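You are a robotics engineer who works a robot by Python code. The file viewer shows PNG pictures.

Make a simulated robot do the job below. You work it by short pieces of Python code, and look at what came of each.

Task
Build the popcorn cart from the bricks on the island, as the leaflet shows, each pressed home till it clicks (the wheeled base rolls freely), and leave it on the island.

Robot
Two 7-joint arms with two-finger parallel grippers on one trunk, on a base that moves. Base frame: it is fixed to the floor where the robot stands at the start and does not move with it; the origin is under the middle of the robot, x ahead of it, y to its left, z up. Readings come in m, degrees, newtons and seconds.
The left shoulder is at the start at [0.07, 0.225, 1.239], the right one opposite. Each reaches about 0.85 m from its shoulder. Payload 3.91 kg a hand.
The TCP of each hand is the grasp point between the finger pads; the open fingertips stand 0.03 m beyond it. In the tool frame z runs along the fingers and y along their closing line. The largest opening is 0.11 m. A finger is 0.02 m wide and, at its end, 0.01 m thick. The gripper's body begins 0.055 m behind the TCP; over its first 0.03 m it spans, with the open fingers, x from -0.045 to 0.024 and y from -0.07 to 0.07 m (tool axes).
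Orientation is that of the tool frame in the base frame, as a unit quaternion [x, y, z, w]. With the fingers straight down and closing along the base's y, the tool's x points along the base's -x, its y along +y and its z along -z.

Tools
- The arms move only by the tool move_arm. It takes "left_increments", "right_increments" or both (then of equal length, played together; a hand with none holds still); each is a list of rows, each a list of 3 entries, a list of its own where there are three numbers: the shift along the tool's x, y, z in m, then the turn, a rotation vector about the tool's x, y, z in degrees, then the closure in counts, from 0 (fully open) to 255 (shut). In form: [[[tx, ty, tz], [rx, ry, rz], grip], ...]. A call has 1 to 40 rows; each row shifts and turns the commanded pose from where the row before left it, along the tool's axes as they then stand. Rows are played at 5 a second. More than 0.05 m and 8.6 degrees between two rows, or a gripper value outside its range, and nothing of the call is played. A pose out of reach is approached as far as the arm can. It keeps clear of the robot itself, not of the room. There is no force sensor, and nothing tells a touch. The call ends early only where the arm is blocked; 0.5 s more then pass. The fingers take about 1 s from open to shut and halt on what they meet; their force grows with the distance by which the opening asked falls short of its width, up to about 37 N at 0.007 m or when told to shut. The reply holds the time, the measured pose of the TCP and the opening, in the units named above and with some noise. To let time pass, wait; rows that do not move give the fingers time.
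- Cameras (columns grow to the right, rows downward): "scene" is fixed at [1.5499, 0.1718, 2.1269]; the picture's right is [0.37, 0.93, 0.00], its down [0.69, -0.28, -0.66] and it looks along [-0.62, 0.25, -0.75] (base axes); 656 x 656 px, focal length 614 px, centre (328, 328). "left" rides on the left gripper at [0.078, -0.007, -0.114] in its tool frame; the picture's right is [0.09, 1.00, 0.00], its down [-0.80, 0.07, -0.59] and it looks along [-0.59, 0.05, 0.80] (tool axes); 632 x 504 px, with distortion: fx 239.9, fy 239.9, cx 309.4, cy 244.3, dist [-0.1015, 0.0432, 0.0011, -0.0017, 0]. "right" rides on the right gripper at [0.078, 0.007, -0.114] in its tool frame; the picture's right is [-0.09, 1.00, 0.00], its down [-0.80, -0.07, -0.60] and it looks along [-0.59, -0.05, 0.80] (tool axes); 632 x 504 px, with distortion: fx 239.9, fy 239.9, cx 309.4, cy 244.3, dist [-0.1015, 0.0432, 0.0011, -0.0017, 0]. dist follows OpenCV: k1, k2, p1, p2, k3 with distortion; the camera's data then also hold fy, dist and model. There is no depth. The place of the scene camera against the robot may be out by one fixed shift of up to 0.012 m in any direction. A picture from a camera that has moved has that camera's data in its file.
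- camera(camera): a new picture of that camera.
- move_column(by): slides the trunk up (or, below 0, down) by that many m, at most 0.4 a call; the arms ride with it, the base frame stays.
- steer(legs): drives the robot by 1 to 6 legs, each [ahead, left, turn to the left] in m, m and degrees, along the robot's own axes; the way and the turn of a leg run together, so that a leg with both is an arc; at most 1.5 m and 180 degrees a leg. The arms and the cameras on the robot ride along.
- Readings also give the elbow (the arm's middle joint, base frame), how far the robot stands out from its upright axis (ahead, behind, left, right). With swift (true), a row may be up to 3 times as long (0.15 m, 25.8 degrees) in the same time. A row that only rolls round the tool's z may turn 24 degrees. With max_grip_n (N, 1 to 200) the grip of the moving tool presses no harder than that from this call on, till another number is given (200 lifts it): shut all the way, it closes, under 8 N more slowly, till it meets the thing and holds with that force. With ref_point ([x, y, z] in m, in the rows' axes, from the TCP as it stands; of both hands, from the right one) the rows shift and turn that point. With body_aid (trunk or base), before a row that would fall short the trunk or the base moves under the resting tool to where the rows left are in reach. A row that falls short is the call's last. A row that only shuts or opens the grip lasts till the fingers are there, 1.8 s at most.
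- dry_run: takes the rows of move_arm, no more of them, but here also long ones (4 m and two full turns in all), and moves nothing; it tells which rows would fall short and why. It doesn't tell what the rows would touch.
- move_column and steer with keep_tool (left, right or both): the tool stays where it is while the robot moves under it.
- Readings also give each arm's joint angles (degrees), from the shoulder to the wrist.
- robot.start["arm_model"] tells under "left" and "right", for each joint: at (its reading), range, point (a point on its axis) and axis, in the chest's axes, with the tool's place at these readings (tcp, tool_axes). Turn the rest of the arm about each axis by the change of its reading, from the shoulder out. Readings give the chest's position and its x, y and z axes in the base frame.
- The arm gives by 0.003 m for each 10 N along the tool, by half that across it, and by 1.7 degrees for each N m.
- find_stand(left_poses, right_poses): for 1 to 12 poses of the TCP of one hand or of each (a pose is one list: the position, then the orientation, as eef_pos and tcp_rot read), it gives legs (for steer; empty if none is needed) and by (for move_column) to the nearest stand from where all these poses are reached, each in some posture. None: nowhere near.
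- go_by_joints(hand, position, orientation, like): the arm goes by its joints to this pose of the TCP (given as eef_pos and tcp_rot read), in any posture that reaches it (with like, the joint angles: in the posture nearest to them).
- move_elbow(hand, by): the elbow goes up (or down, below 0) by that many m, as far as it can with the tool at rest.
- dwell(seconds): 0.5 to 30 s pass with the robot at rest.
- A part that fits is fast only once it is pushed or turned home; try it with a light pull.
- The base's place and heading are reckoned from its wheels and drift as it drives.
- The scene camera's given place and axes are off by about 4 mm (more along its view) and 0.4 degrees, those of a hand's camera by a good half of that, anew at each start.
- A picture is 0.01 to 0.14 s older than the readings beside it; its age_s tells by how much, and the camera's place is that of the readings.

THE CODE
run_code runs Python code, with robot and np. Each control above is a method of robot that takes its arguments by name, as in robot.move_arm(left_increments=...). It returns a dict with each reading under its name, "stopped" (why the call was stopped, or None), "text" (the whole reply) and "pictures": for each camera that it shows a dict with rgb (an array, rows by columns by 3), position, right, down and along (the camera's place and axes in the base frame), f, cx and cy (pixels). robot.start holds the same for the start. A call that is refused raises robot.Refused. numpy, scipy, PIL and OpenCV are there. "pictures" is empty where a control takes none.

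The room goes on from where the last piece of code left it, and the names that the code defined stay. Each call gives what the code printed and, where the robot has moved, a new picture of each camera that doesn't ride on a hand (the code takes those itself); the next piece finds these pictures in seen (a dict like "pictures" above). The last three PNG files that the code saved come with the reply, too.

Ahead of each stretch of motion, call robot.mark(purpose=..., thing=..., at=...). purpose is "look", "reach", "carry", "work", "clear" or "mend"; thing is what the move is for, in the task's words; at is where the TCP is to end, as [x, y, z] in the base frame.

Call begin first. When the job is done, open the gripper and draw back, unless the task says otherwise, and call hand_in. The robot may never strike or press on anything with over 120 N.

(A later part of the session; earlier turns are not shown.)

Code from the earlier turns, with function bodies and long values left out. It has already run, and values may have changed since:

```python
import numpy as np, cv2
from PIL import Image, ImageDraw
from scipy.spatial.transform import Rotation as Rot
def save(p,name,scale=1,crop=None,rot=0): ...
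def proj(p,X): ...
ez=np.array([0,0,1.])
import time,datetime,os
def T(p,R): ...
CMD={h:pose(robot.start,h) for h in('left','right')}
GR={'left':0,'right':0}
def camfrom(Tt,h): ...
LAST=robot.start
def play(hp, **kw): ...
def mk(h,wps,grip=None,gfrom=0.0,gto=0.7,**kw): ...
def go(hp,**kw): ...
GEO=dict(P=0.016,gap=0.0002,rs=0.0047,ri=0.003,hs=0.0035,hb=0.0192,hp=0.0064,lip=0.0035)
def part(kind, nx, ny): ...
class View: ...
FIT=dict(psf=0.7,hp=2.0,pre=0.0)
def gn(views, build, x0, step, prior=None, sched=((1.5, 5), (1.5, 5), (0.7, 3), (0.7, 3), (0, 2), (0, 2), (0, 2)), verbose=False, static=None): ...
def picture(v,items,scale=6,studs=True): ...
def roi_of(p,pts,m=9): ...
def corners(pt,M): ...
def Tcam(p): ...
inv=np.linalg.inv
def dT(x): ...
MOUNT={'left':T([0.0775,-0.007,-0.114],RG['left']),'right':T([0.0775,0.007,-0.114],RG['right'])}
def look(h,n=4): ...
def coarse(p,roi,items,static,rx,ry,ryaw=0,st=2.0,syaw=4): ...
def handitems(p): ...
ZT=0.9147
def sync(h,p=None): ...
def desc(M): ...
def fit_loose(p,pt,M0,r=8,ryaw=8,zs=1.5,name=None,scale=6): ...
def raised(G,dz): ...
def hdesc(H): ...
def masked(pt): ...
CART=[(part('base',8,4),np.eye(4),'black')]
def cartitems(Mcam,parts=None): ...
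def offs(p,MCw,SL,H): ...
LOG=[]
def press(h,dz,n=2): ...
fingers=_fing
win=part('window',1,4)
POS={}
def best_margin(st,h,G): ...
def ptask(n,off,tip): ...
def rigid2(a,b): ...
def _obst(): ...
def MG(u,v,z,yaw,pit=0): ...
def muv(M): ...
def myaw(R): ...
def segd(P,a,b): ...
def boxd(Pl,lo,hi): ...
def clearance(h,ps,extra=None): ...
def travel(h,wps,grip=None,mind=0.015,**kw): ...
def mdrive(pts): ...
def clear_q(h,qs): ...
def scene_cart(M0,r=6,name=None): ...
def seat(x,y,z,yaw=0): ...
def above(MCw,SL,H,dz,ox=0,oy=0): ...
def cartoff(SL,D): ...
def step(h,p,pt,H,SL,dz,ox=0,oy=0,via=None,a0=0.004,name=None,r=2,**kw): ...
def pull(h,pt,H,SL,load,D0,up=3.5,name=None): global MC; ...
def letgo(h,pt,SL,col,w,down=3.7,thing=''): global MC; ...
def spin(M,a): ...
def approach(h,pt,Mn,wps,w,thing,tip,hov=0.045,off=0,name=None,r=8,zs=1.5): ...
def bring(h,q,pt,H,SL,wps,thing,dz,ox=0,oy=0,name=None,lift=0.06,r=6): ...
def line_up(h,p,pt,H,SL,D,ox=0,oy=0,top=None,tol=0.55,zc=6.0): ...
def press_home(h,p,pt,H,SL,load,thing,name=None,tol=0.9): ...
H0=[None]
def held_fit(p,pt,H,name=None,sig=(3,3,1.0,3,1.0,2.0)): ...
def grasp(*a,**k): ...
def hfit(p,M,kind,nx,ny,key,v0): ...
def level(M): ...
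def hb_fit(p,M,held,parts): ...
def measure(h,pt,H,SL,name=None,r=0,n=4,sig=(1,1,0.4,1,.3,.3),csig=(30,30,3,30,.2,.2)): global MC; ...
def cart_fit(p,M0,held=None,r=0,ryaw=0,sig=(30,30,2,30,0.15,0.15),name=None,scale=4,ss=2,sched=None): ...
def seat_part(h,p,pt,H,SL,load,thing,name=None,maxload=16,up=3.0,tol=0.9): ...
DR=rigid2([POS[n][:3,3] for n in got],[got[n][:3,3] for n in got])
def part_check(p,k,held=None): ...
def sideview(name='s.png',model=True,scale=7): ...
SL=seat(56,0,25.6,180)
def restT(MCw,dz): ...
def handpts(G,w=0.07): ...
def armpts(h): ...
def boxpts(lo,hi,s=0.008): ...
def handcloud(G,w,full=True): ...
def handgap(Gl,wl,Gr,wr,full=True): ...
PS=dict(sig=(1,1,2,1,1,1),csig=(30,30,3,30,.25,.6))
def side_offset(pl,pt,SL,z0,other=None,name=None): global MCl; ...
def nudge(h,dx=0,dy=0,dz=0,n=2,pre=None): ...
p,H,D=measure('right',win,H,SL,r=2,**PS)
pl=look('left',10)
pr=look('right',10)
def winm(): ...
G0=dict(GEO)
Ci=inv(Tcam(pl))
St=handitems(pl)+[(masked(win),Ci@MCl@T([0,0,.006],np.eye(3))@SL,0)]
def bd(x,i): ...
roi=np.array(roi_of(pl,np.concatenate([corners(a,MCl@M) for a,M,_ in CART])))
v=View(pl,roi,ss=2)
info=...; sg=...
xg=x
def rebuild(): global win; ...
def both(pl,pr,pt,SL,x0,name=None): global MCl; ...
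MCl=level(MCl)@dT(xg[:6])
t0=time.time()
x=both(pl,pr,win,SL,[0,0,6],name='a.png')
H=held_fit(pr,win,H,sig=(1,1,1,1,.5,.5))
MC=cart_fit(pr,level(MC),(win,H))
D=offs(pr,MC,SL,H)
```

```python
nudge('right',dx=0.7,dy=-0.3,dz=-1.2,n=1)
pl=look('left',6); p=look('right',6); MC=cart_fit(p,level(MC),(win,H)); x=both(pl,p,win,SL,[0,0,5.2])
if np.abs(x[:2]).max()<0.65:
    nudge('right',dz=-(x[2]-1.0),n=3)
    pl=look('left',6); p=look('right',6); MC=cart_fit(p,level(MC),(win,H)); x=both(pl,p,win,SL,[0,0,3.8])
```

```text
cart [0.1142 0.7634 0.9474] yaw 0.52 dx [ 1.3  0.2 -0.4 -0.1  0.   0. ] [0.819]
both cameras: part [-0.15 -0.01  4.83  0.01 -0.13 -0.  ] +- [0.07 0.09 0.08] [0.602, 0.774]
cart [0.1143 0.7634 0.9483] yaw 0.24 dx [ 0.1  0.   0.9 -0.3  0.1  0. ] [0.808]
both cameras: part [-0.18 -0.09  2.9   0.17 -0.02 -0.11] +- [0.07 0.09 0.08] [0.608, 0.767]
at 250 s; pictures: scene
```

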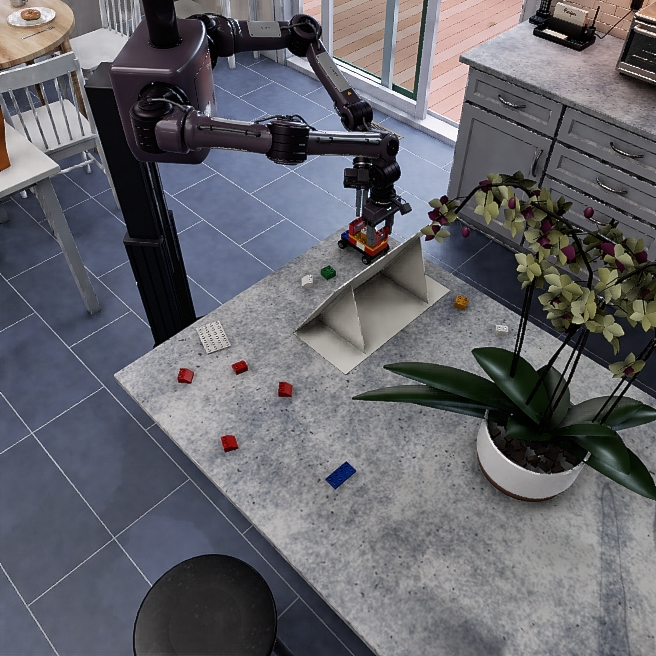

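```python
press('right',0.008,n=4); load=7
pl=look('left',6); p=look('right',6); MC=cart_fit(p,level(MC),(win,H)); x=both(pl,p,win,SL,[0,0,1.4])
if x[2]<1.2:
    press('right',-0.0095,n=4); pl=look('left',6); p=look('right',6); MC=cart_fit(p,level(MC),(win,H),sig=(30,30,3,30,.5,1.5)); x=both(pl,p,win,SL,[0,0,1.0])
save(pl,'a.png',5,(230,60,470,260),180)
```

```text
right at [0.1709 0.7629 1.0153] err mm [1.1 1.  7. ] rot err [ 0.09 -0.29 -0.1 ] open 0.0627 q [88.4, 5.3, -117.2, 50.3, -67.2, 15.2, -1.0] t 251.4
cart [0.1145 0.7624 0.9478] yaw 0.30 dx [ 0.1 -1.  -0.5  0.1 -0.1  0. ] [0.823]
both cameras: part [-0.2  -0.08 -0.4  -0.02  0.1  -0.21] +- [0.06 0.08 0.09] [0.565, 0.772]
right at [0.171  0.7626 1.0159] err mm [ 1.3  0.7 -1.9] rot err [-0.05 -0.2   0.01] open 0.0627 q [88.8, 5.9, -116.8, 51.5, -67.4, 14.8, -0.6] t 252.7
cart [0.1149 0.7623 0.948 ] yaw 0.07 dx [ 0.4 -0.1  0.2 -0.2  0.1 -0.6] [0.81]
both cameras: part [-0.24 -0.12 -0.4   0.01 -0.01 -0.7 ] +- [0.08 0.08 0.08] [0.6, 0.765]
at 253 s; pictures: scene, a.png
```

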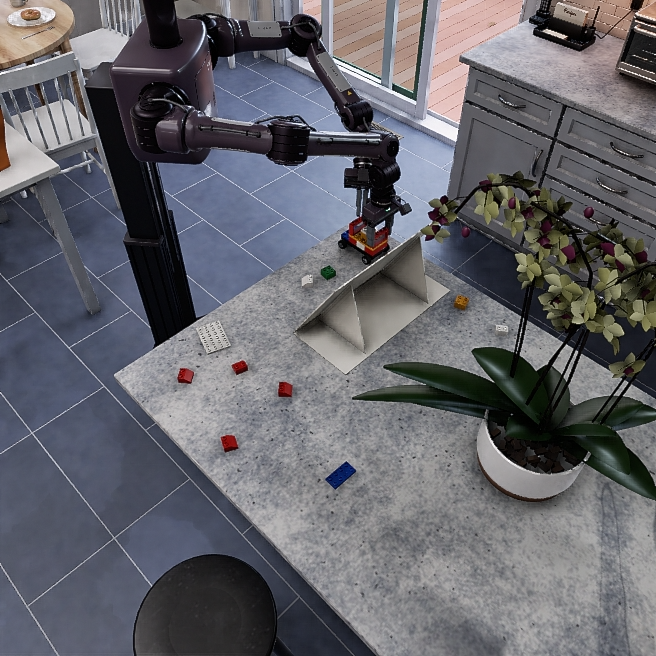

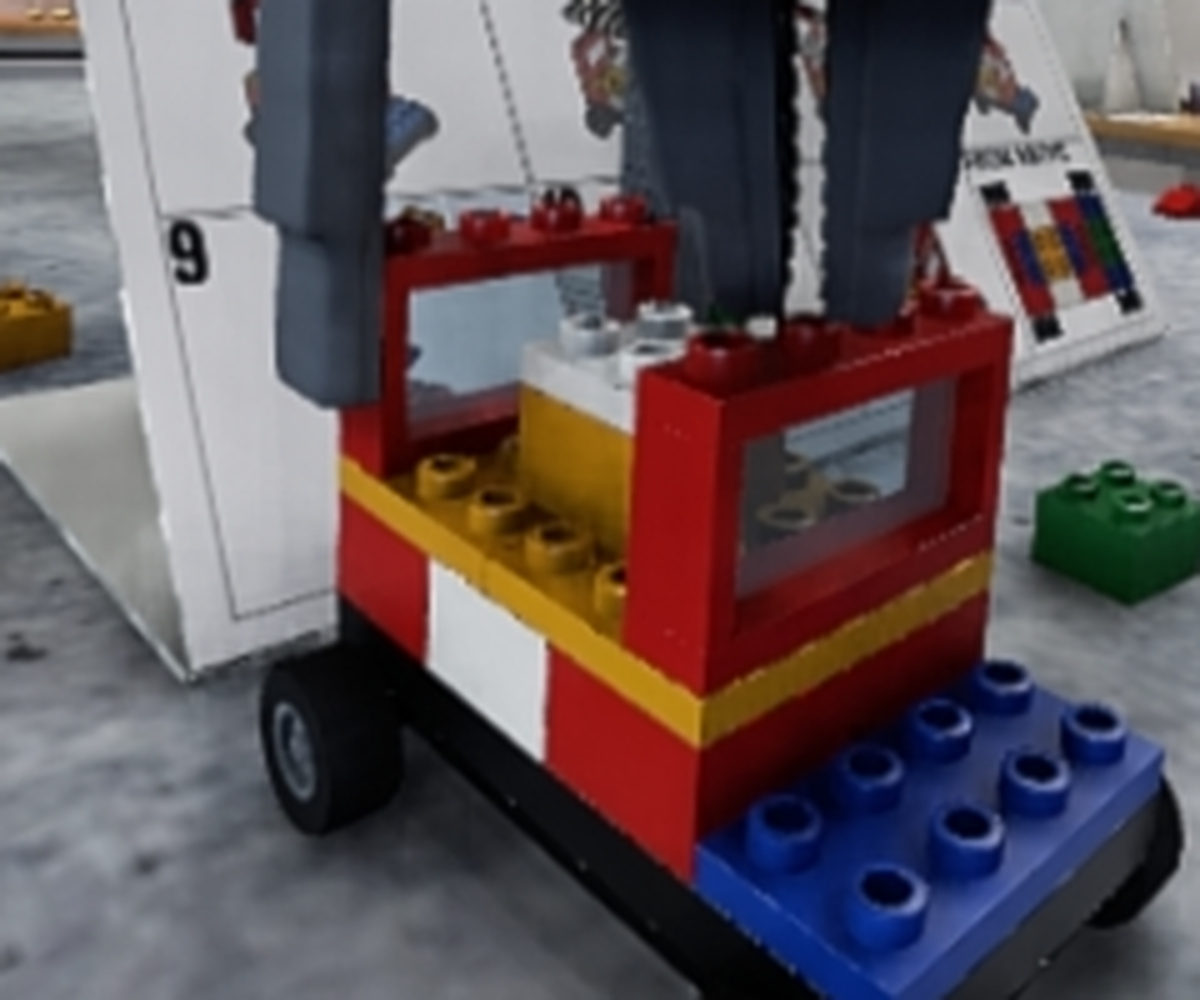

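```python
cm=muv(MC); Gl=MG(cm[0]-0.09,cm[1]+0.13,1.085,-51,60)
for yw_,xx,yy in((180,0.016,0),(90,-0.016,-0.016),(270,-0.016,0.016),(270,0.048,0.016)):
    print(yw_,handgap(Gl,0.11,MG(cm[0]+xx,cm[1]+yy,1.05,yw_),0.084,True),handgap(Gl,0.11,MG(cm[0]+xx,cm[1]+yy,1.10,yw_),0.084,True))
print(proj(camfrom(Gl,'left'),[(MC@np.array([0.016,0,z,1]))[:3] for z in(0,0.07,0.12)]))
press('right',0.002,n=1)
robot.mark(purpose='clear',thing='cart',at=Gl[:3,3].tolist())
sync('left',pl); P=CMD['left']; back=T(P[:3,3]+ez*0.02-P[:3,2]*0.02,P[:3,:3])
go({'left':mk('left',[raised(P,0.012),back,Gl],grip=0,gfrom=0.45,gto=1.0,blend=0.008)})
p=letgo('right',win,SL,'red',0.084,down=0,thing='window')
q46=part('plate',6,4); Mn=spin(DR@POS['w46'],180)
p,M=approach('right',q46,Mn,[raised(CMD['right'],0.05),MG(0.15,0.62,1.07,176),MG(0.11,0.38,1.03,166)],0.084,'white 4x6 plate',0.001,hov=0.04,name='a.png')
```

```text
180 0.075 0.085
90 0.056 0.081
270 0.047 0.056
270 0.087 0.108
[[312.6131 113.8878]
 [307.9357 170.2493]
 [304.6258 210.2757]]
right at [0.1703 0.7628 1.016 ] err mm [0.6 0.7 0.2] rot err [-0.05 -0.2  -0.1 ] open 0.0627 q [88.6, 5.6, -117.0, 50.7, -67.4, 15.2, -1.0] t 253.2
left at [0.0249 0.8924 1.0857] err mm [-0.1 -0.2  0.7] rot err [0.16 0.16 0.03] open 0.1098 q [86.0, 42.2, -116.4, 74.6, -14.6, 49.6, 56.3] t 254.9
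cart [0.1139 0.7633 0.948 ] yaw 0.56 dx [-1.   0.9  1.3  0.5 -0.2  0.2] [0.76]
rows 18 clear (np.float64(0.117), np.float64(0.053), np.float64(0.0), array([  92.,  120., -127.,  126.,  -61.,  -20.,  -30.]))
right at [0.0791 0.2241 0.9838] err mm [-0.8 -3.5 -0.9] rot err [-0.    0.11  0.19] open 0.0838 q [89.8, 120.2, -125.2, 126.4, -60.1, -20.0, -29.7] t 260.2
fit [0.0812 0.2279 0.9158] yaw 161.18 dx [ 0.35 -0.81  1.09  0.21] sg [0.02 0.02 0.05 0.02] [0.817]
at 260 s; pictures: scene, a.png
```

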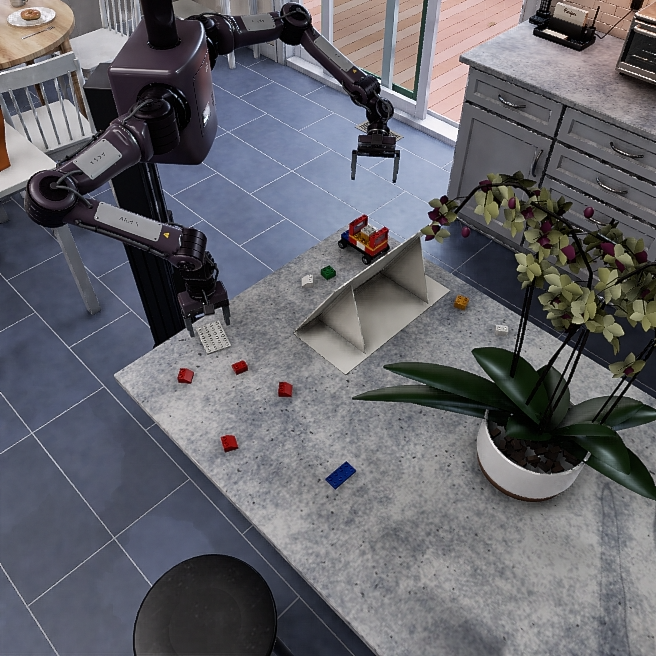

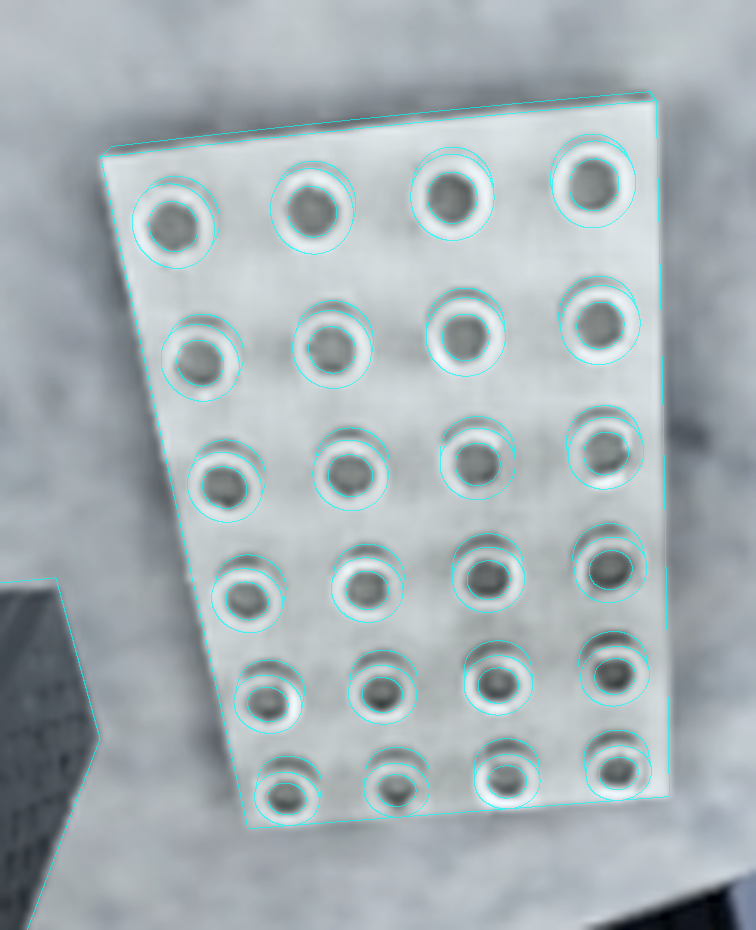

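```python
def pvec(D): return np.r_[D[:3,3]*1e3,Rot.from_matrix(D[:3,:3]).as_euler('ZXY',degrees=True)]
SIDE={'right':'left','left':'right'}; MS={'left':level(MCl)}
def measure2(h,pt,H,SL,name=None,r=0,n=6,sig=(1,1,0.7,1,.4,.4),csig=(30,30,3,30,.2,.2)):
    global MC
    o=SIDE[h]; p=look(h,n); p['r']=LAST; ps=look(o,n); A=H0[0]; Mi=inv(MOUNT[h])
    H=held_fit(p,pt,H,sig=sig)
    MC=cart_fit(p,level(MC),(pt,H),sig=csig,r=r,sched=((1.5,5),(1.5,5),(0.7,3),(0,2)))
    Cs,Cp=inv(Tcam(ps)),inv(Tcam(p)); rel=inv(MC)@p['tool']
    Ss=handitems(ps)+[(fingers(p['open']),Cs@MS[o]@rel,0)]
    its=lambda x:cartitems(Cs@level(MS[o])@dT(x),CART+[(pt,rel@H,'')])
    roi=np.array(roi_of(ps,np.concatenate([corners(a,MS[o]@m) for a,m,_ in CART+[(pt,rel@H,'')]]),14)); roi[3]=min(roi[3],275)
    FIT['gam']=1.0
    s,x0=coarse(ps,roi,its,Ss,4,4); MS[o]=level(MS[o])@dT(x0)
    Ms=[Cs@MS[o],Cp@level(MC)]; St=[handitems(ps)+[(fingers(p['open']),Cs@MS[o]@rel,0)],handitems(p)]
    def bd(x,i):
        S=inv(Ms[1]@dT(x[6:12]))@Mi@A@dT(x[12:]); return cartitems(Ms[i]@dT(x[6*i:6*i+6]),CART+[(pt,S,'')])
    roi2=np.array(roi_of(p,np.concatenate([corners(a,MC@m) for a,m,_ in CART+[(pt,rel@H,'')]]))); roi2[3]=min(roi2[3],275)
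    vs=[View(ps,roi,ss=3),View(p,roi2,ss=2)]
    x,sg,info=gn(vs,bd,np.r_[np.zeros(6),pvec(inv(level(MC))@MC),pvec(inv(A)@H)],[.3,.3,.4,.3,.4,.3]+[.2,.2,.3,.2,.4,.3]+[.15,.15,.3,.3,.5,.5],
        prior=([0]*18,[30,30,30,30,max(.4,csig[4]),max(.4,csig[5])]+list(csig)+list(sig)),static=lambda i:St[i],sched=((1.5,5),(0.7,3),(0.7,3),(0,2),(0,2),(0,2))); FIT['gam']=1.4
    MS[o]=MS[o]@dT(x[:6]); MC=level(MC)@dT(x[6:12]); H=A@dT(x[12:]); print('joint',hdesc(H),info); D=offs(p,MC,SL,H)
    LOG.append(dict(h=h,p=p,ps=ps,MC=MC.copy(),H=H,D=D))
    if name:
        a=picture(vs[0],St[0]+bd(x,0),5)[::-1,::-1]; b=picture(vs[1],St[1]+bd(x,1),4); hh=max(a.shape[0],b.shape[0])
        Image.fromarray(np.hstack([np.pad(k,((0,hh-k.shape[0]),(0,0),(0,0))) for k in(a,b)])).save(name)
    return p,H,D
pl=look('left',6); MS['left']=cart_fit(pl,level(MCl),r=6)
q,H=grasp('right',p,M,q46,0,0.0005)
assert 0.060<LAST['right_opening']<0.065
measure1=measure; measure=measure2
SL=seat(16,0,64,180)
p,H,D=bring('right',q,q46,H,SL,[MG(0.12,0.40,1.05,168),MG(0.13,0.60,1.08,178)],'white 4x6 plate',22,0,name='a.png',lift=0.07)
```

```text
cart [0.1124 0.7627 0.9452] yaw 0.55 dx [ 0.6 -0.8 -0.4  0.2 -0.1  0. ] [0.524]
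right at [0.0815 0.2291 0.9458] err mm [-0.2  1.2 -0.5] rot err [0.   0.   0.32] open 0.0628 q [82.9, 110.6, -129.5, 121.5, -47.2, -19.7, -28.7] t 262.7
fit [0.0806 0.2293 0.9152] yaw 161.10 dx [ 0.89  0.14 -0.56 -0.08] sg [0.02 0.01 0.04 0.02] [0.792]
in hand [-0.89  0.14 30.56] yaw/pitch/roll [-0.17  0.12  0.16]
rows 18 clear (np.float64(0.168), np.float64(0.104), np.float64(0.0), array([  90.,    8., -106.,   59.,  -76.,    9.,    2.]))
right at [0.1323 0.7644 1.0632] err mm [ 0.9  1.  -1.4] rot err [-0.02 -0.19 -0.28] open 0.0628 q [94.6, 8.7, -113.1, 63.8, -71.5, 13.7, 6.4] t 267.5
held [-1.05  0.06 30.79] yaw/pitch/roll [-0.18  0.04 -0.07] [0.689]
cart [0.1141 0.7636 0.9482] yaw 0.54 dx [ 0.2  0.3  0.2 -0.   0.1  0.1] [0.912]
joint [-0.88  0.09 30.54] yaw/pitch/roll [-0.17  0.19  0.06] [0.486, 0.74]
part vs seat: mm [-1.7  -0.69 22.47] yaw/pitch/roll [-0.22  0.19  0.14]
at 267 s; pictures: scene, a.png
```

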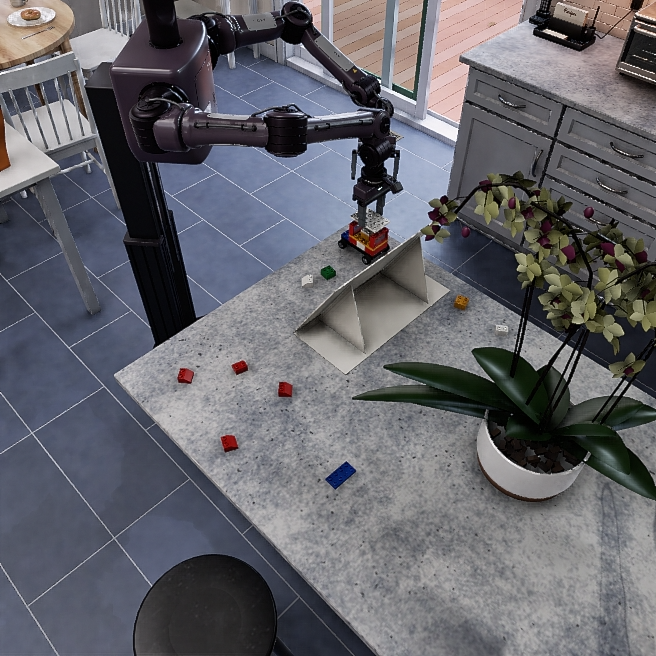

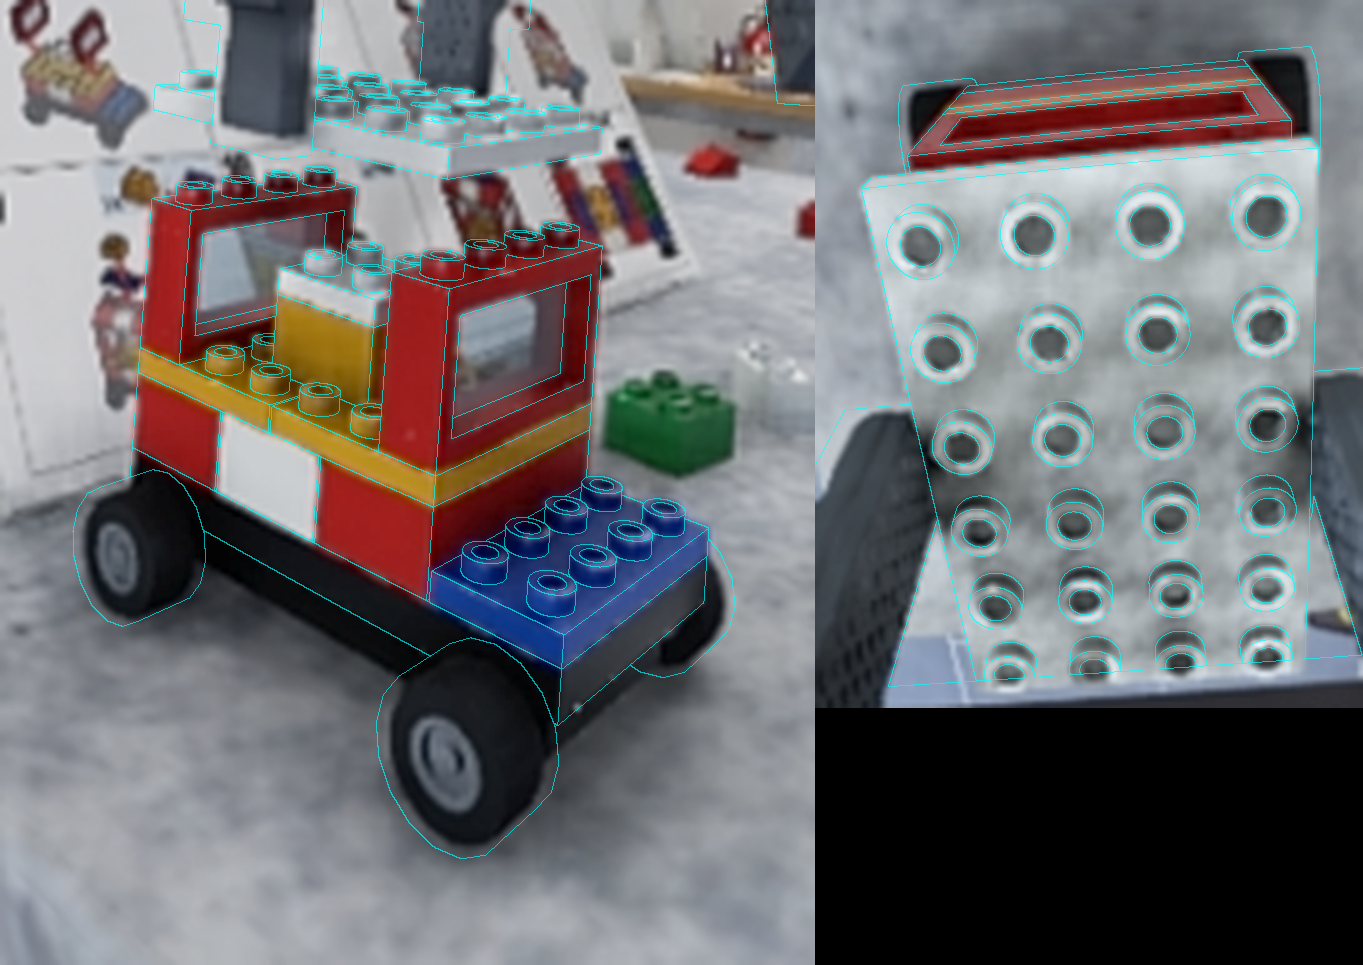

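```python
def engage(h,p,pt,H,SL,D,thing,tol=0.6,ox=0,oy=0,name=None):
    for k in range(3):
        p,H,D=line_up(h,p,pt,H,SL,D,ox=ox,oy=oy,tol=tol,zc=6.0)
        robot.mark(purpose='work',thing=thing,at=above(MC,SL,H,0)[:3,3].tolist())
        p,H,D=step(h,p,pt,H,SL,1.0,0,0,a0=0.002,name=name,**PS)
        if D[2,3]<0.0039: return True,p,H,D
        print('NOT ENGAGED'); return False,p,H,D
def home(h,p,pt,H,SL,D,load,name=None,maxload=16,up=3.0):
    z1=D[2,3]; press(h,(load+1)*1e-3,n=4); p,H,D=measure(h,pt,H,SL,r=2,name=name,**PS)
    while (z1-D[2,3])<0.002 and load<maxload:
        press(h,0.004,n=2); load+=4; p,H,D=measure(h,pt,H,SL,r=2,name=name,**PS)
    print('load',load,'DROP',round((z1-D[2,3])*1e3,2)); ok=False
    if (z1-D[2,3])>=0.002:
        MS[SIDE[h]]=raised(MS[SIDE[h]],up*1e-3); ok,p,H,D=pull(h,pt,H,SL,load,D,up=up); MS[SIDE[h]]=raised(MS[SIDE[h]],-up*1e-3)
    return ok,p,H,D,load
e,p,H,D=engage('right',p,q46,H,SL,D,'white 4x6 plate',name='a.png')
```

```text
held [-1.03  0.03 30.78] yaw/pitch/roll [-0.2   0.06 -0.16] [0.695]
cart [0.1133 0.7631 0.947 ] yaw 0.54 dx [-0.3 -0.4  0.8  0.   0.  -0. ] [0.918]
joint [-0.83  0.07 30.48] yaw/pitch/roll [-0.15  0.21  0.02] [0.587, 0.758]
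part vs seat: mm [ 0.47 -1.36  5.77] yaw/pitch/roll [ 0.21 -0.12  0.2 ]
   move error [-0.47  1.36 -0.23] dq [-1.8 -0.6 -0.6 -1.3  1.4 -0.5 -0.6]
held [-1.09  0.02 30.84] yaw/pitch/roll [-0.2  -0.   -0.17] [0.693]
cart [0.1131 0.7628 0.9473] yaw 0.58 dx [-0.1 -0.4 -0.7  0.   0.   0.2] [0.919]
joint [-0.88  0.07 30.56] yaw/pitch/roll [-0.17  0.21 -0.05] [0.585, 0.742]
part vs seat: mm [-0.23 -0.1   6.08] yaw/pitch/roll [0.22 0.06 0.15]
   move error [0.23 0.1  0.08] dq [ 0.   0.3  0.   0.4  0.  -0.1  0. ]
held [-1.1   0.   30.87] yaw/pitch/roll [-0.21 -0.02 -0.23] [0.697]
cart [0.1139 0.7629 0.9467] yaw 0.53 dx [ 1.  -0.1 -0.5 -0.  -0.   0. ] [0.933]
joint [-0.88  0.04 30.57] yaw/pitch/roll [-0.2   0.18 -0.13] [0.584, 0.744]
part vs seat: mm [-0.02 -0.18  3.64] yaw/pitch/roll [-0.12  0.04 -0.39]
   move error [0.02 0.18 2.64] dq [-0.3  0.5  0.2  0.4  0.7 -0.7  0.4]
at 270 s; pictures: scene, a.png
```

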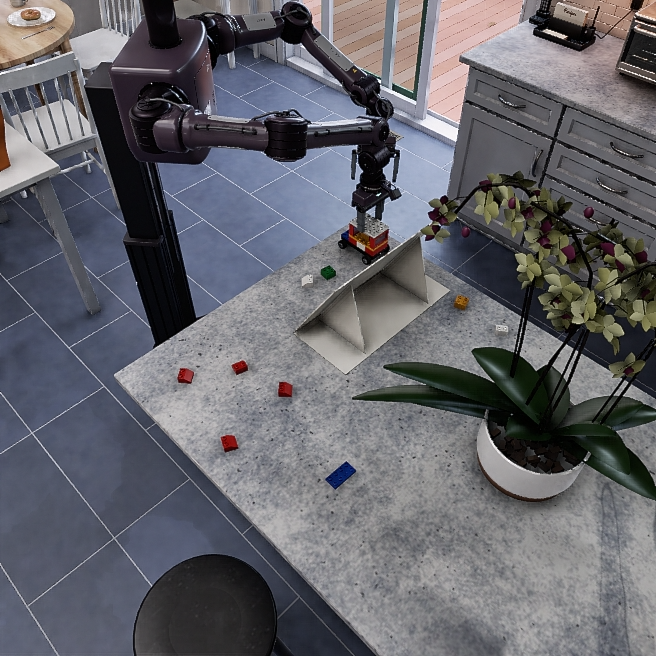

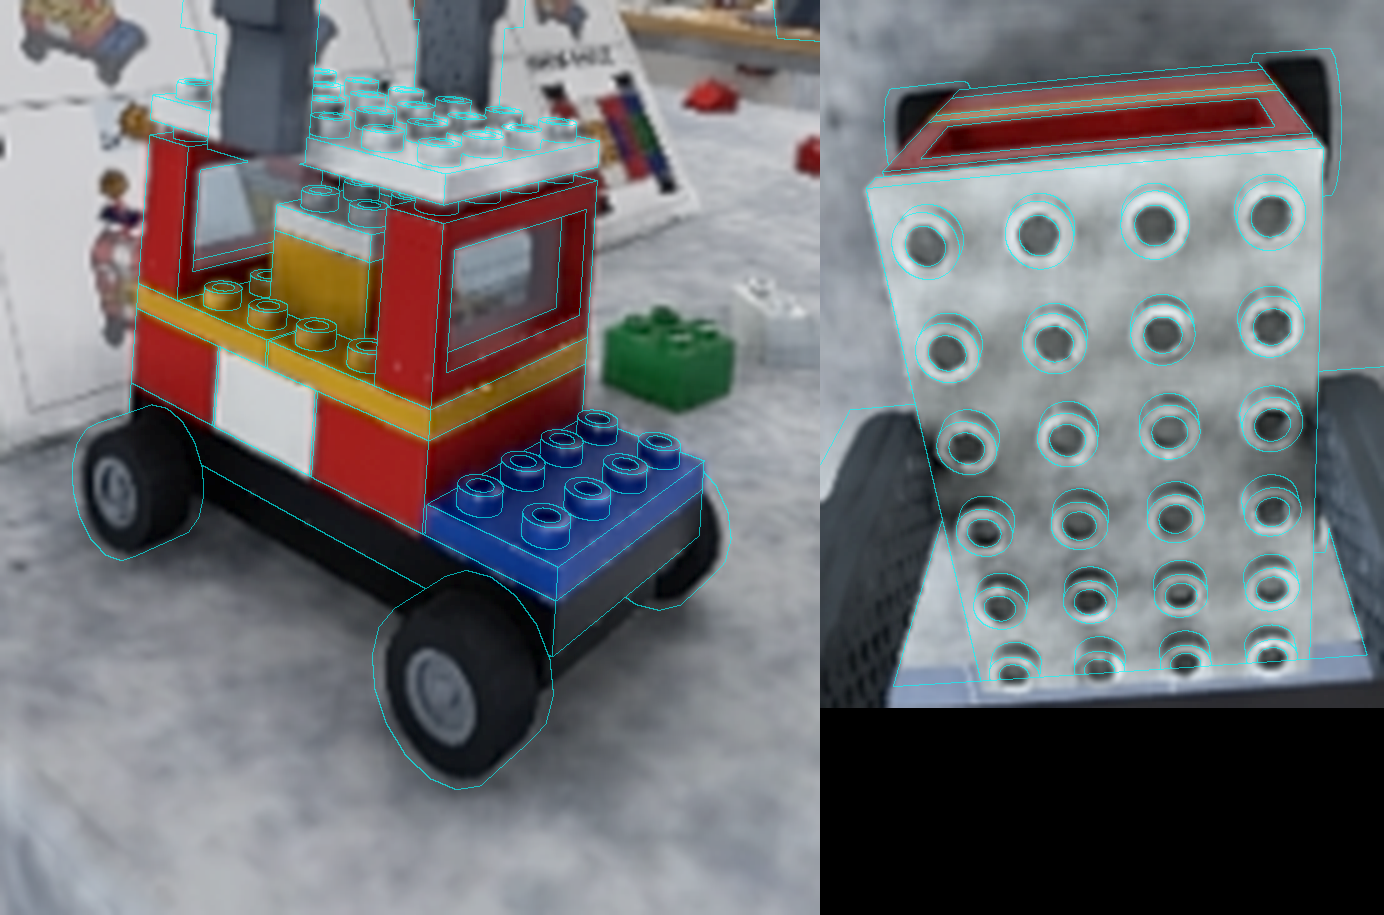

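```python
ok,p,H,D,load=home('right',p,q46,H,SL,D,12,name='a.png')
```

```text
right at [0.131  0.7629 1.0401] err mm [ 0.4  0.1 10.4] rot err [ 0.62 -0.25 -0.15] open 0.0628 q [91.8, 8.3, -113.8, 61.8, -69.1, 12.5, 5.5] t 271.1
held [-1.03  0.09 30.54] yaw/pitch/roll [-0.12 -0.06  0.31] [0.696]
cart [0.114  0.7628 0.9469] yaw 0.61 dx [-0.  -0.3 -0.9  0.1  0.   0.2] [0.914]
joint [-1.06  0.09 30.57] yaw/pitch/roll [-0.1  -0.08  0.27] [0.561, 0.738]
part vs seat: mm [ 0.07 -0.11 -0.15] yaw/pitch/roll [-0.1  -0.3  -0.28]
load 12 DROP 3.79
right at [0.1309 0.7622 1.0444] err mm [ 0.6 -0.6 -0.3] rot err [ 0.24 -0.09 -0.15] open 0.0628 q [93.2, 8.9, -114.8, 64.1, -68.6, 13.3, 7.1] t 272.6
held [-1.06  0.06 30.57] yaw/pitch/roll [-0.15 -0.09  0.26] [0.695]
cart [0.1117 0.7638 0.9493] yaw 0.50 dx [-2.1  1.   0.6 -0.1  0.7 -0.4] [0.577]
joint [-0.85  0.11 30.27] yaw/pitch/roll [-0.13  0.17  0.31] [0.54, 0.718]
part vs seat: mm [-2.78  1.19 -0.21] yaw/pitch/roll [-0.28 -1.12 -0.08]
HOLDS
at 273 s; pictures: scene, a.png
```

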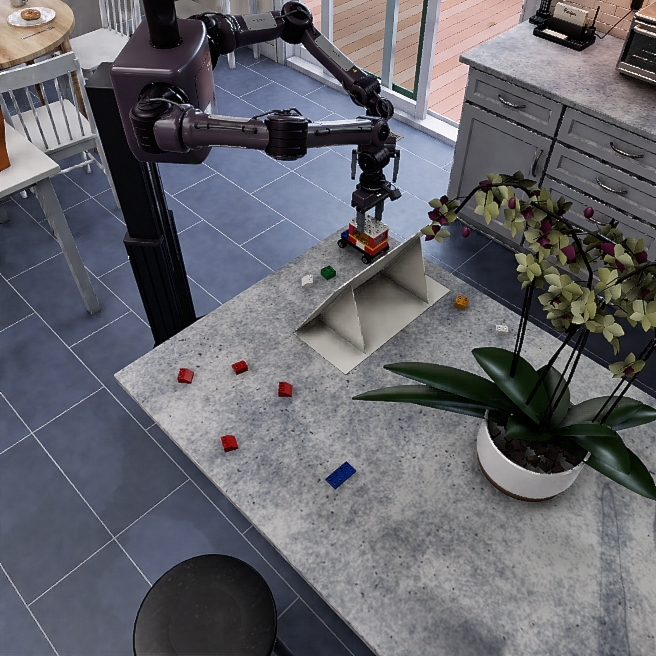

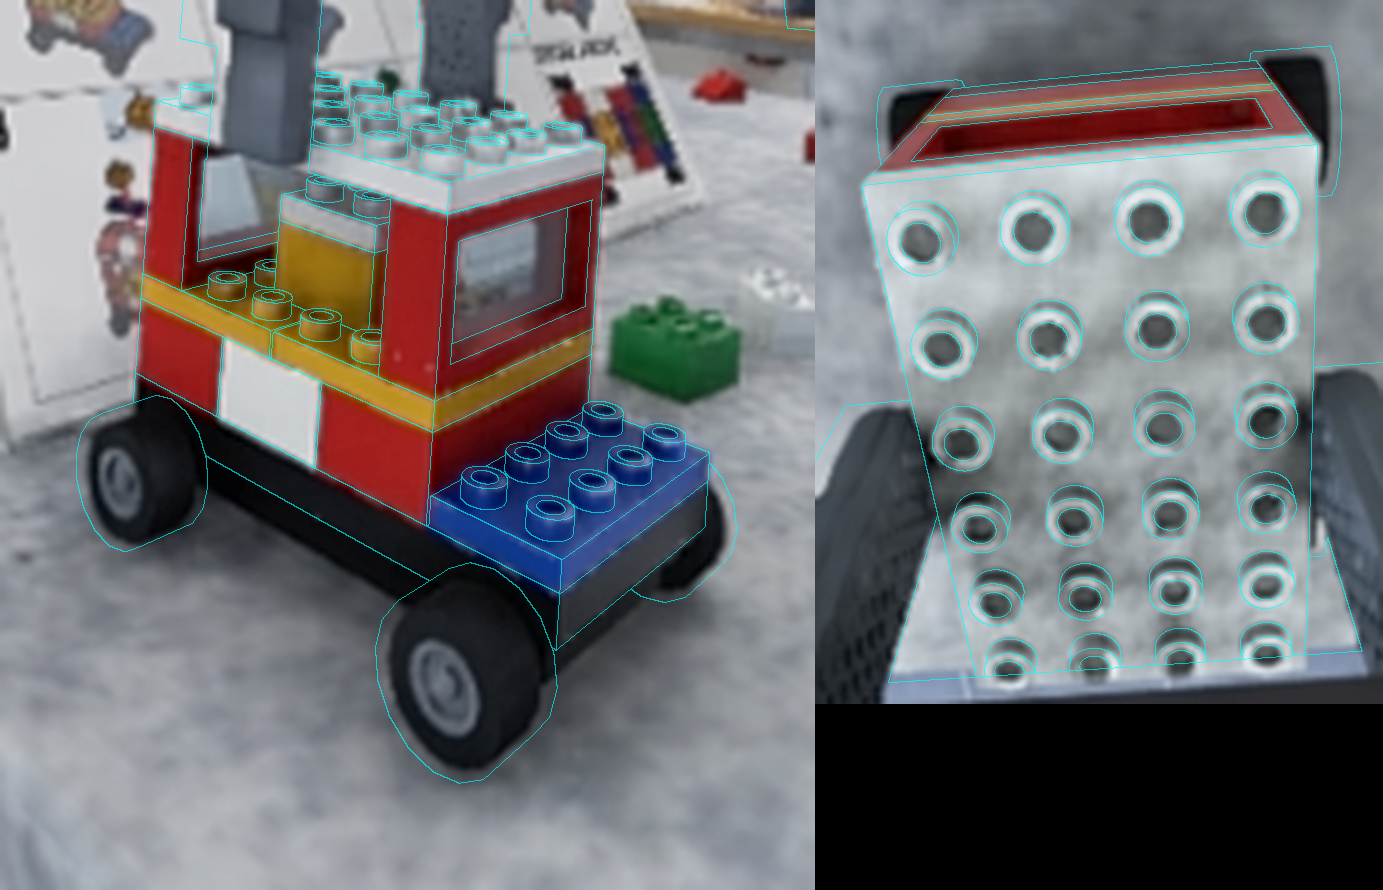

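```python
def pull(h,pt,H,SL,load,D0,up=3.0,name=None):
    global MC
    rel=inv(LOG[-1]['p']['tool'])@MC
    press(h,-(load+up)*1e-3,n=4); return pullcheck(h,pt,H,SL,rel,D0,name)
def pullcheck(h,pt,H,SL,rel,D0,name=None):
    global MC
    MC=look(h,1)['tool']@rel
    p,H,D=measure(h,pt,H,SL,r=0,sig=(1,1,2,1,1,1),csig=(30,30,5,30,1.0,1.0),name=name)
    ok=(D[2,3]-D0[2,3])<0.0014; print('HOLDS' if ok else 'CAME OFF'); return ok,p,H,D
l=LOG[-2]; MS['left']=raised(MS['left'],0.003); ok,p,H,D=pullcheck('right',q46,H,SL,inv(l['p']['tool'])@l['MC'],l['D']); print(desc(MS['left'])); MS['left']=raised(MS['left'],-0.003)
assert ok and np.abs(D[:2,3]).max()<0.001
p=letgo('right',q46,SL,'white',0.084,down=3.4,thing='white 4x6 plate')
qs=part('slope',2,2); Mn=DR@POS['s2']
p,M=approach('right',qs,Mn,[raised(CMD['right'],0.03),MG(0.14,0.62,1.08,176),MG(0.16,0.38,1.04,168)],0.054,'red slope',0.0065,hov=0.045,off=180,name='a.png')
print(hfit(p,M,'slope',2,2,'lip',3.5))
pl=look('left',6); MS['left']=cart_fit(pl,level(MS['left']),r=4); print(desc(MC))
```

```text
held [-1.06  0.08 30.57] yaw/pitch/roll [-0.13 -0.05  0.28] [0.696]
cart [0.1135 0.7619 0.9489] yaw 0.57 dx [-0.2  0.1 -1.1 -0.1 -0.2  0.2] [0.917]
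joint [-1.11  0.09 30.62] yaw/pitch/roll [-0.11 -0.16  0.33] [0.546, 0.733]
part vs seat: mm [-0.07 -0.23  0.58] yaw/pitch/roll [ 0.08 -0.51  0.63]
HOLDS
[0.1104 0.7615 0.9485] yaw 0.06
cart [0.1143 0.7623 0.9474] yaw 0.27 dx [ 0.7 -0.4  0.7 -0.2  0.3  0.2] [0.764]
rows 18 clear (np.float64(0.129), np.float64(0.046), np.float64(0.0), array([ 102.,  106., -126.,  103.,  -66.,   -9.,  -35.]))
right at [0.2091 0.2147 0.9871] err mm [ 1.8  1.9 -2.6] rot err [ 0.1   0.35 -0.09] open 0.0544 q [94.7, 104.2, -121.7, 103.2, -63.6, -6.9, -34.0] t 278.6
fit [0.2088 0.2142 0.9173] yaw -15.07 dx [1.87 1.22 2.6  2.54] sg [0.12 0.07 0.3  0.24] [0.531]
(array([-0.4058,  0.0552, -1.4008, -0.1521,  7.0126]), array([0.0821, 0.0422, 0.2226, 0.1565, 0.1769]), [0.766])
cart [0.112  0.7612 0.9459] yaw 0.51 dx [ 1.7 -0.2  0.5  0.4 -0.2  0. ] [0.547]
[0.1143 0.7623 0.9474] yaw 0.27
at 279 s; pictures: scene, a.png
```

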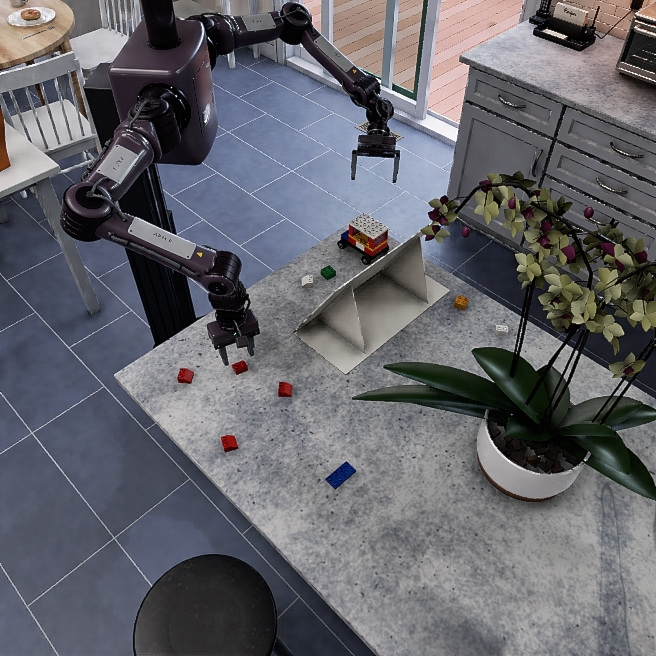

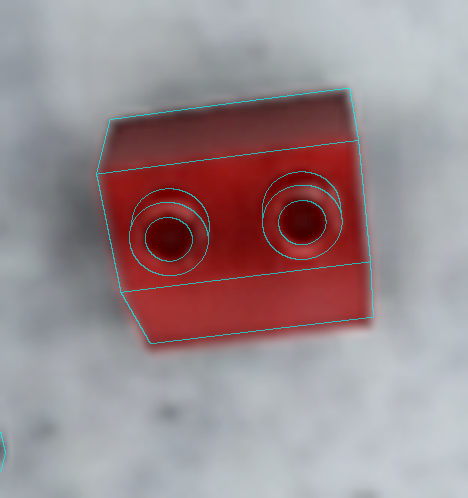

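```python
GEO['lip']=0.0066; qs=part('slope',2,2); M=fit_loose(p,qs,T(np.r_[M[:2,3],ZT+0.0005],M[:3,:3]),r=0,zs=1.0)
q,H=grasp('right',p,M,qs,180,0.0068,dx=0.002,name='b.png')
assert 0.028<LAST['right_opening']<0.034
Mq=q['tool']@H; print(hfit(q,Mq,'slope',2,2,'lip',6.6))
SL=seat(48,-16,70.4,90)
p,H,D=bring('right',q,qs,H,SL,[MG(0.15,0.40,1.06,205),MG(0.15,0.62,1.095,255)],'red slope',20,0,name='a.png',lift=0.07)
```

```text
fit [0.2086 0.2144 0.9164] yaw -15.33 dx [-0.29  0.07  1.18 -0.27] sg [0.09 0.04 0.21 0.14] [0.762]
right at [0.2072 0.2135 0.9538] err mm [-3.  -1.5  0.6] rot err [-0.12  0.11  0.04] open 0.0304 q [89.4, 99.1, -125.4, 99.7, -54.6, -5.6, -35.3] t 280.5
fit [0.2069 0.2133 0.9164] yaw -15.39 dx [ 1.95 -0.13  0.02 -0.05] sg [0.08 0.04 0.16 0.11] [0.796]
in hand [-0.05  0.13 37.4 ] yaw/pitch/roll [179.96  -0.19   0.18]
(array([-0.4889,  0.0485, -1.2582, -0.108 ,  7.2115]), array([0.0825, 0.0384, 0.193 , 0.108 , 0.0997]), [0.807])
rows 20 clear (np.float64(0.138), np.float64(0.044), np.float64(0.0), array([  94.,   11., -112.,   61.,  -74.,   13.,  -89.]))
right at [0.1599 0.7442 1.0721] err mm [-1.7 -2.7 -2.8] rot err [ 0.18 -0.49  0.14] open 0.0304 q [99.1, 11.9, -119.3, 67.1, -67.4, 17.9, -83.3] t 285.7
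held [-0.16  0.08 37.62] yaw/pitch/roll [-179.87    0.25    0.17] [0.573]
cart [0.112  0.7619 0.9459] yaw 0.39 dx [-2.3 -0.3 -1.4  0.1 -0.1 -0.1] [0.814]
joint [-0.05  0.27 37.56] yaw/pitch/roll [-179.79    0.11   -0.17] [0.547, 0.81]
part vs seat: mm [-2.21 -0.54 18.23] yaw/pitch/roll [ 0.29 -0.2  -0.6 ]
at 286 s; pictures: scene, b.png, a.png
```

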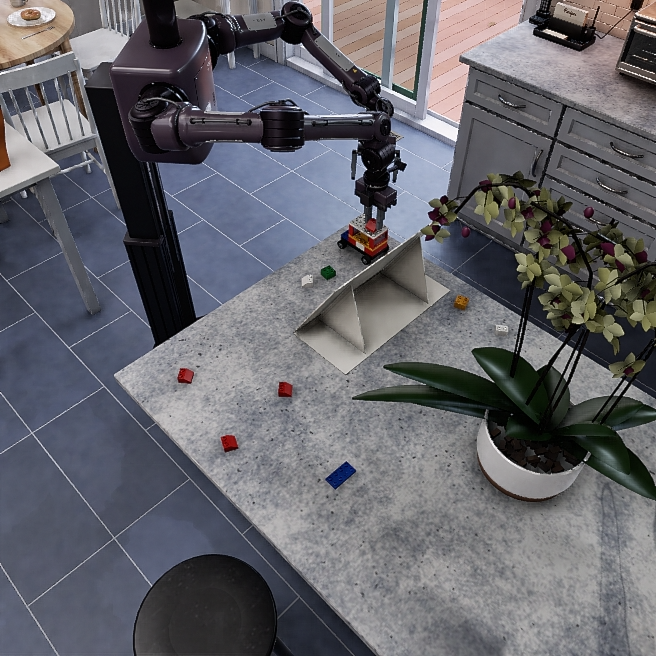

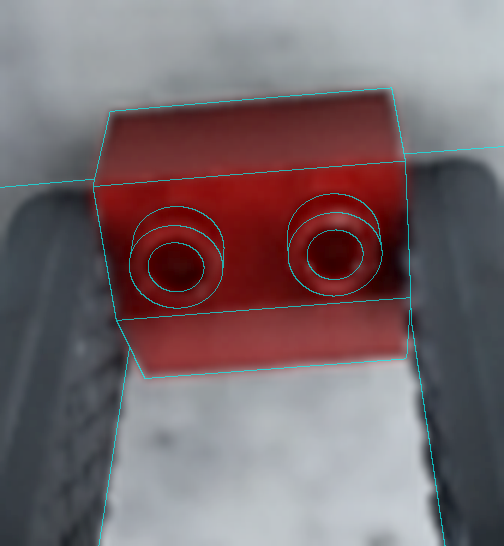

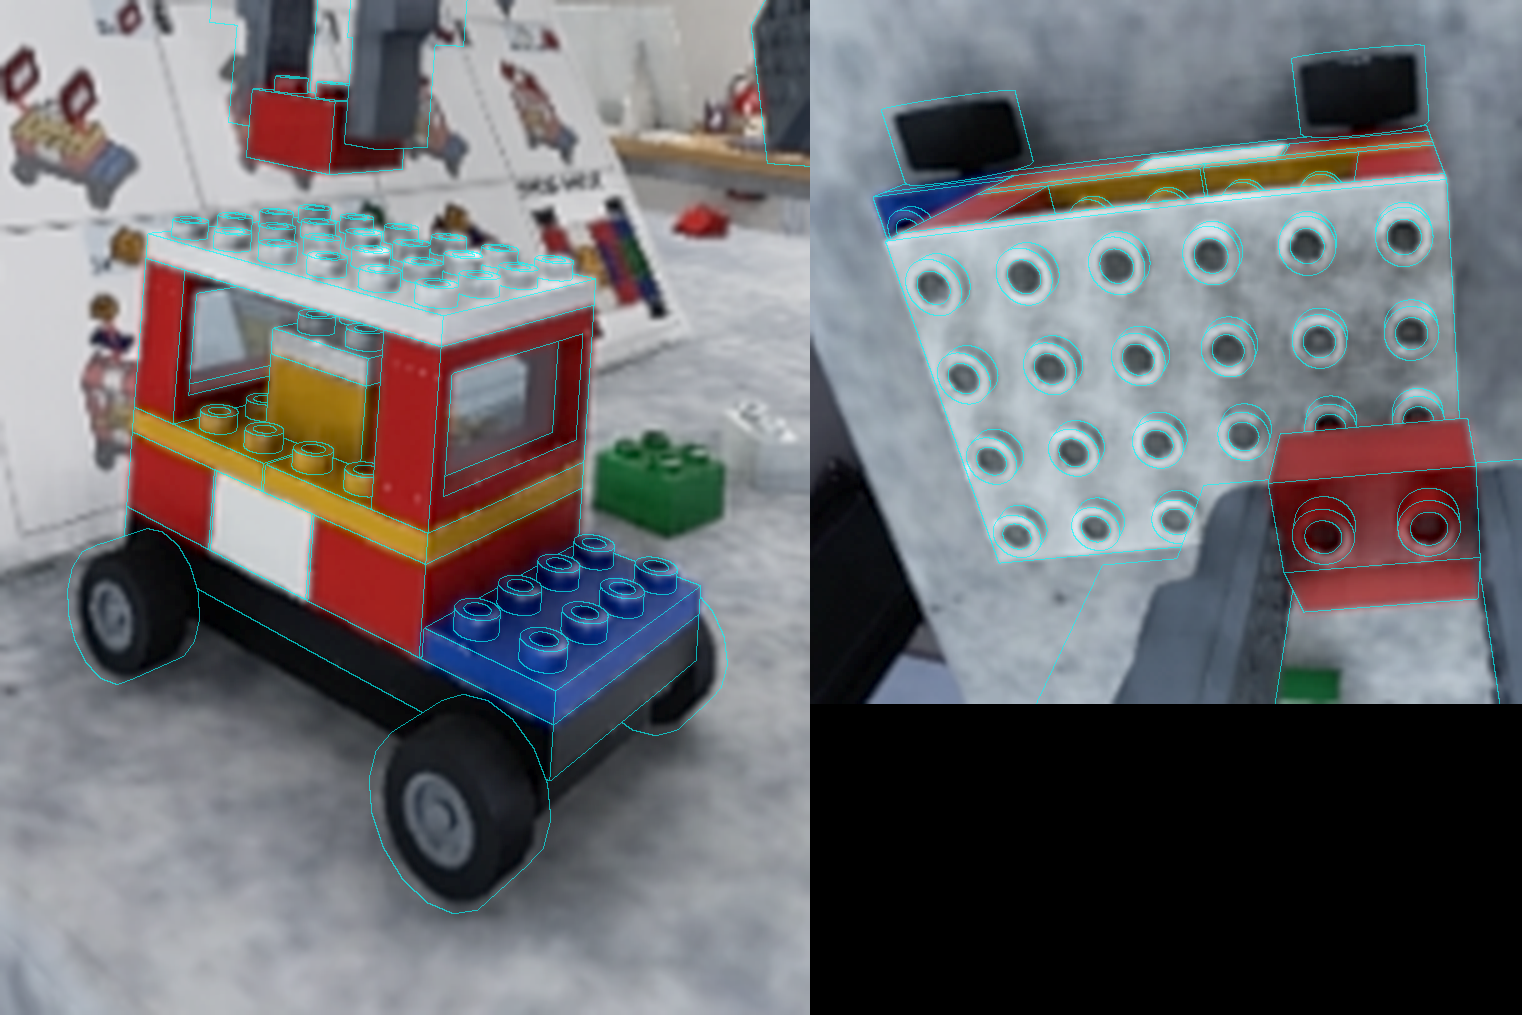

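```python
GEO['lip']=0.0072; qs=part('slope',2,2)
Mq=fit_loose(q,qs,T(np.r_[Mq[:2,3],ZT+0.0005],Mq[:3,:3]),r=0,zs=1.0); H0[0]=inv(q['tool'])@Mq; print(hdesc(H0[0]))
p,H,D=measure('right',qs,H0[0],SL)
e,p,H,D=engage('right',p,qs,H,SL,D,'red slope')
if e: ok,p,H,D,load=home('right',p,qs,H,SL,D,7,name='a.png',maxload=11)
```

```text
fit [0.2065 0.2135 0.9152] yaw -15.28 dx [-0.45  0.02  0.03  0.1 ] sg [0.07 0.05 0.14 0.11] [0.805]
[-0.5   0.1  38.57] yaw/pitch/roll [-179.93   -0.19    0.18]
held [-0.52  0.06 38.72] yaw/pitch/roll [-179.95   -0.19    0.09] [0.58]
cart [0.1121 0.7619 0.946 ] yaw 0.41 dx [ 0.1  0.   0.2  0.  -0.2 -0.1] [0.818]
joint [-0.16  0.21 38.21] yaw/pitch/roll [-179.6    -0.38   -0.02] [0.549, 0.812]
part vs seat: mm [-2.27 -0.47 17.82] yaw/pitch/roll [ 0.5  -0.63 -0.61]
held [-0.43  0.12 38.53] yaw/pitch/roll [-179.87   -0.32   -0.06] [0.7]
cart [0.1114 0.7628 0.9465] yaw 0.45 dx [-0.4  0.9  0.8  0.1 -0.1  0. ] [0.816]
joint [-0.54  0.09 38.79] yaw/pitch/roll [-179.93   -0.29   -0.11] [0.573, 0.812]
part vs seat: mm [-0.25  1.45  6.14] yaw/pitch/roll [-0.28  0.24 -0.1 ]
   move error [-1.45 -0.25  0.14] dq [-1.6 -1.7 -0.6 -2.8  0.1  0.9 -0.3]
held [-0.53  0.08 38.67] yaw/pitch/roll [179.97  -0.24  -0.05] [0.717]
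cart [0.1127 0.7633 0.9469] yaw 0.48 dx [ 1.6  0.5  0.6  0.1 -0.2 -0. ] [0.82]
joint [-0.54  0.09 38.76] yaw/pitch/roll [-179.85   -0.26    0.01] [0.566, 0.814]
part vs seat: mm [-0.5  -0.89  5.82] yaw/pitch/roll [-0.22 -0.03  0.47]
   move error [ 0.89 -0.5  -0.18] dq [-0.1  0.3  0.  -0.3  0.2  0.3 -0.5]
held [-0.68  0.07 38.95] yaw/pitch/roll [-179.77   -0.2     0.01] [0.72]
cart [0.1124 0.7642 0.9465] yaw 0.43 dx [-0.3  0.9 -0.4 -0.  -0.1  0. ] [0.818]
joint [-0.7   0.09 39.09] yaw/pitch/roll [-179.88   -0.27   -0.08] [0.563, 0.815]
part vs seat: mm [0.   0.06 5.97] yaw/pitch/roll [ 0.25  0.02 -0.26]
   move error [-0.06  0.   -0.03] dq [ 0.2 -0.1 -0.1  0.6  0.1 -0.7  0.1]
held [-0.57  0.08 38.79] yaw/pitch/roll [180.    -0.24  -0.09] [0.709]
cart [0.1129 0.7618 0.9481] yaw 0.40 dx [ 0.5 -2.4  1.7 -0.  -0.1  0.4] [0.799]
joint [-0.94  0.12 39.55] yaw/pitch/roll [-179.81   -0.24   -0.22] [0.571, 0.798]
part vs seat: mm [ 0.51 -0.6   3.28] yaw/pitch/roll [-0.21 -0.   -0.38]
   move error [0.6  0.51 2.28] dq [-0.5 -0.3 -0.1 -1.2  0.2  0.3 -0.1]
right at [0.1619 0.7479 1.0612] err mm [ 2.  -1.  12.3] rot err [ 0.07 -0.15 -0.26] open 0.0304 q [96.8, 9.6, -120.3, 62.4, -66.8, 19.0, -84.5] t 289.9
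held [-0.6   0.05 38.86] yaw/pitch/roll [179.89  -0.29  -0.06] [0.716]
cart [0.1133 0.7619 0.9485] yaw 0.48 dx [-0.   0.1  0.3  0.1 -0.   0.1] [0.815]
joint [-0.59  0.15 38.99] yaw/pitch/roll [-179.91   -0.42   -0.22] [0.587, 0.807]
part vs seat: mm [ 0.82 -0.59  3.62] yaw/pitch/roll [-0.31 -0.13 -0.44]
right at [0.1605 0.7496 1.06  ] err mm [ 0.1  0.  15.1] rot err [ 0.23 -0.12 -0.26] open 0.0304 q [96.7, 9.4, -120.3, 62.1, -66.7, 19.1, -84.6] t 290.6
held [-0.55  0.14 38.62] yaw/pitch/roll [-179.79   -0.09   -0.17] [0.71]
cart [0.1121 0.7635 0.9476] yaw 0.44 dx [-1.   1.7 -0.8 -0.  -0.1  0. ] [0.801]
joint [-0.6   0.04 38.78] yaw/pitch/roll [-179.99   -0.15    0.06] [0.573, 0.796]
part vs seat: mm [ 0.86 -0.4   3.53] yaw/pitch/roll [-0.36 -0.12 -0.14]
load 11 DROP -0.26
at 291 s; pictures: scene, a.png
```

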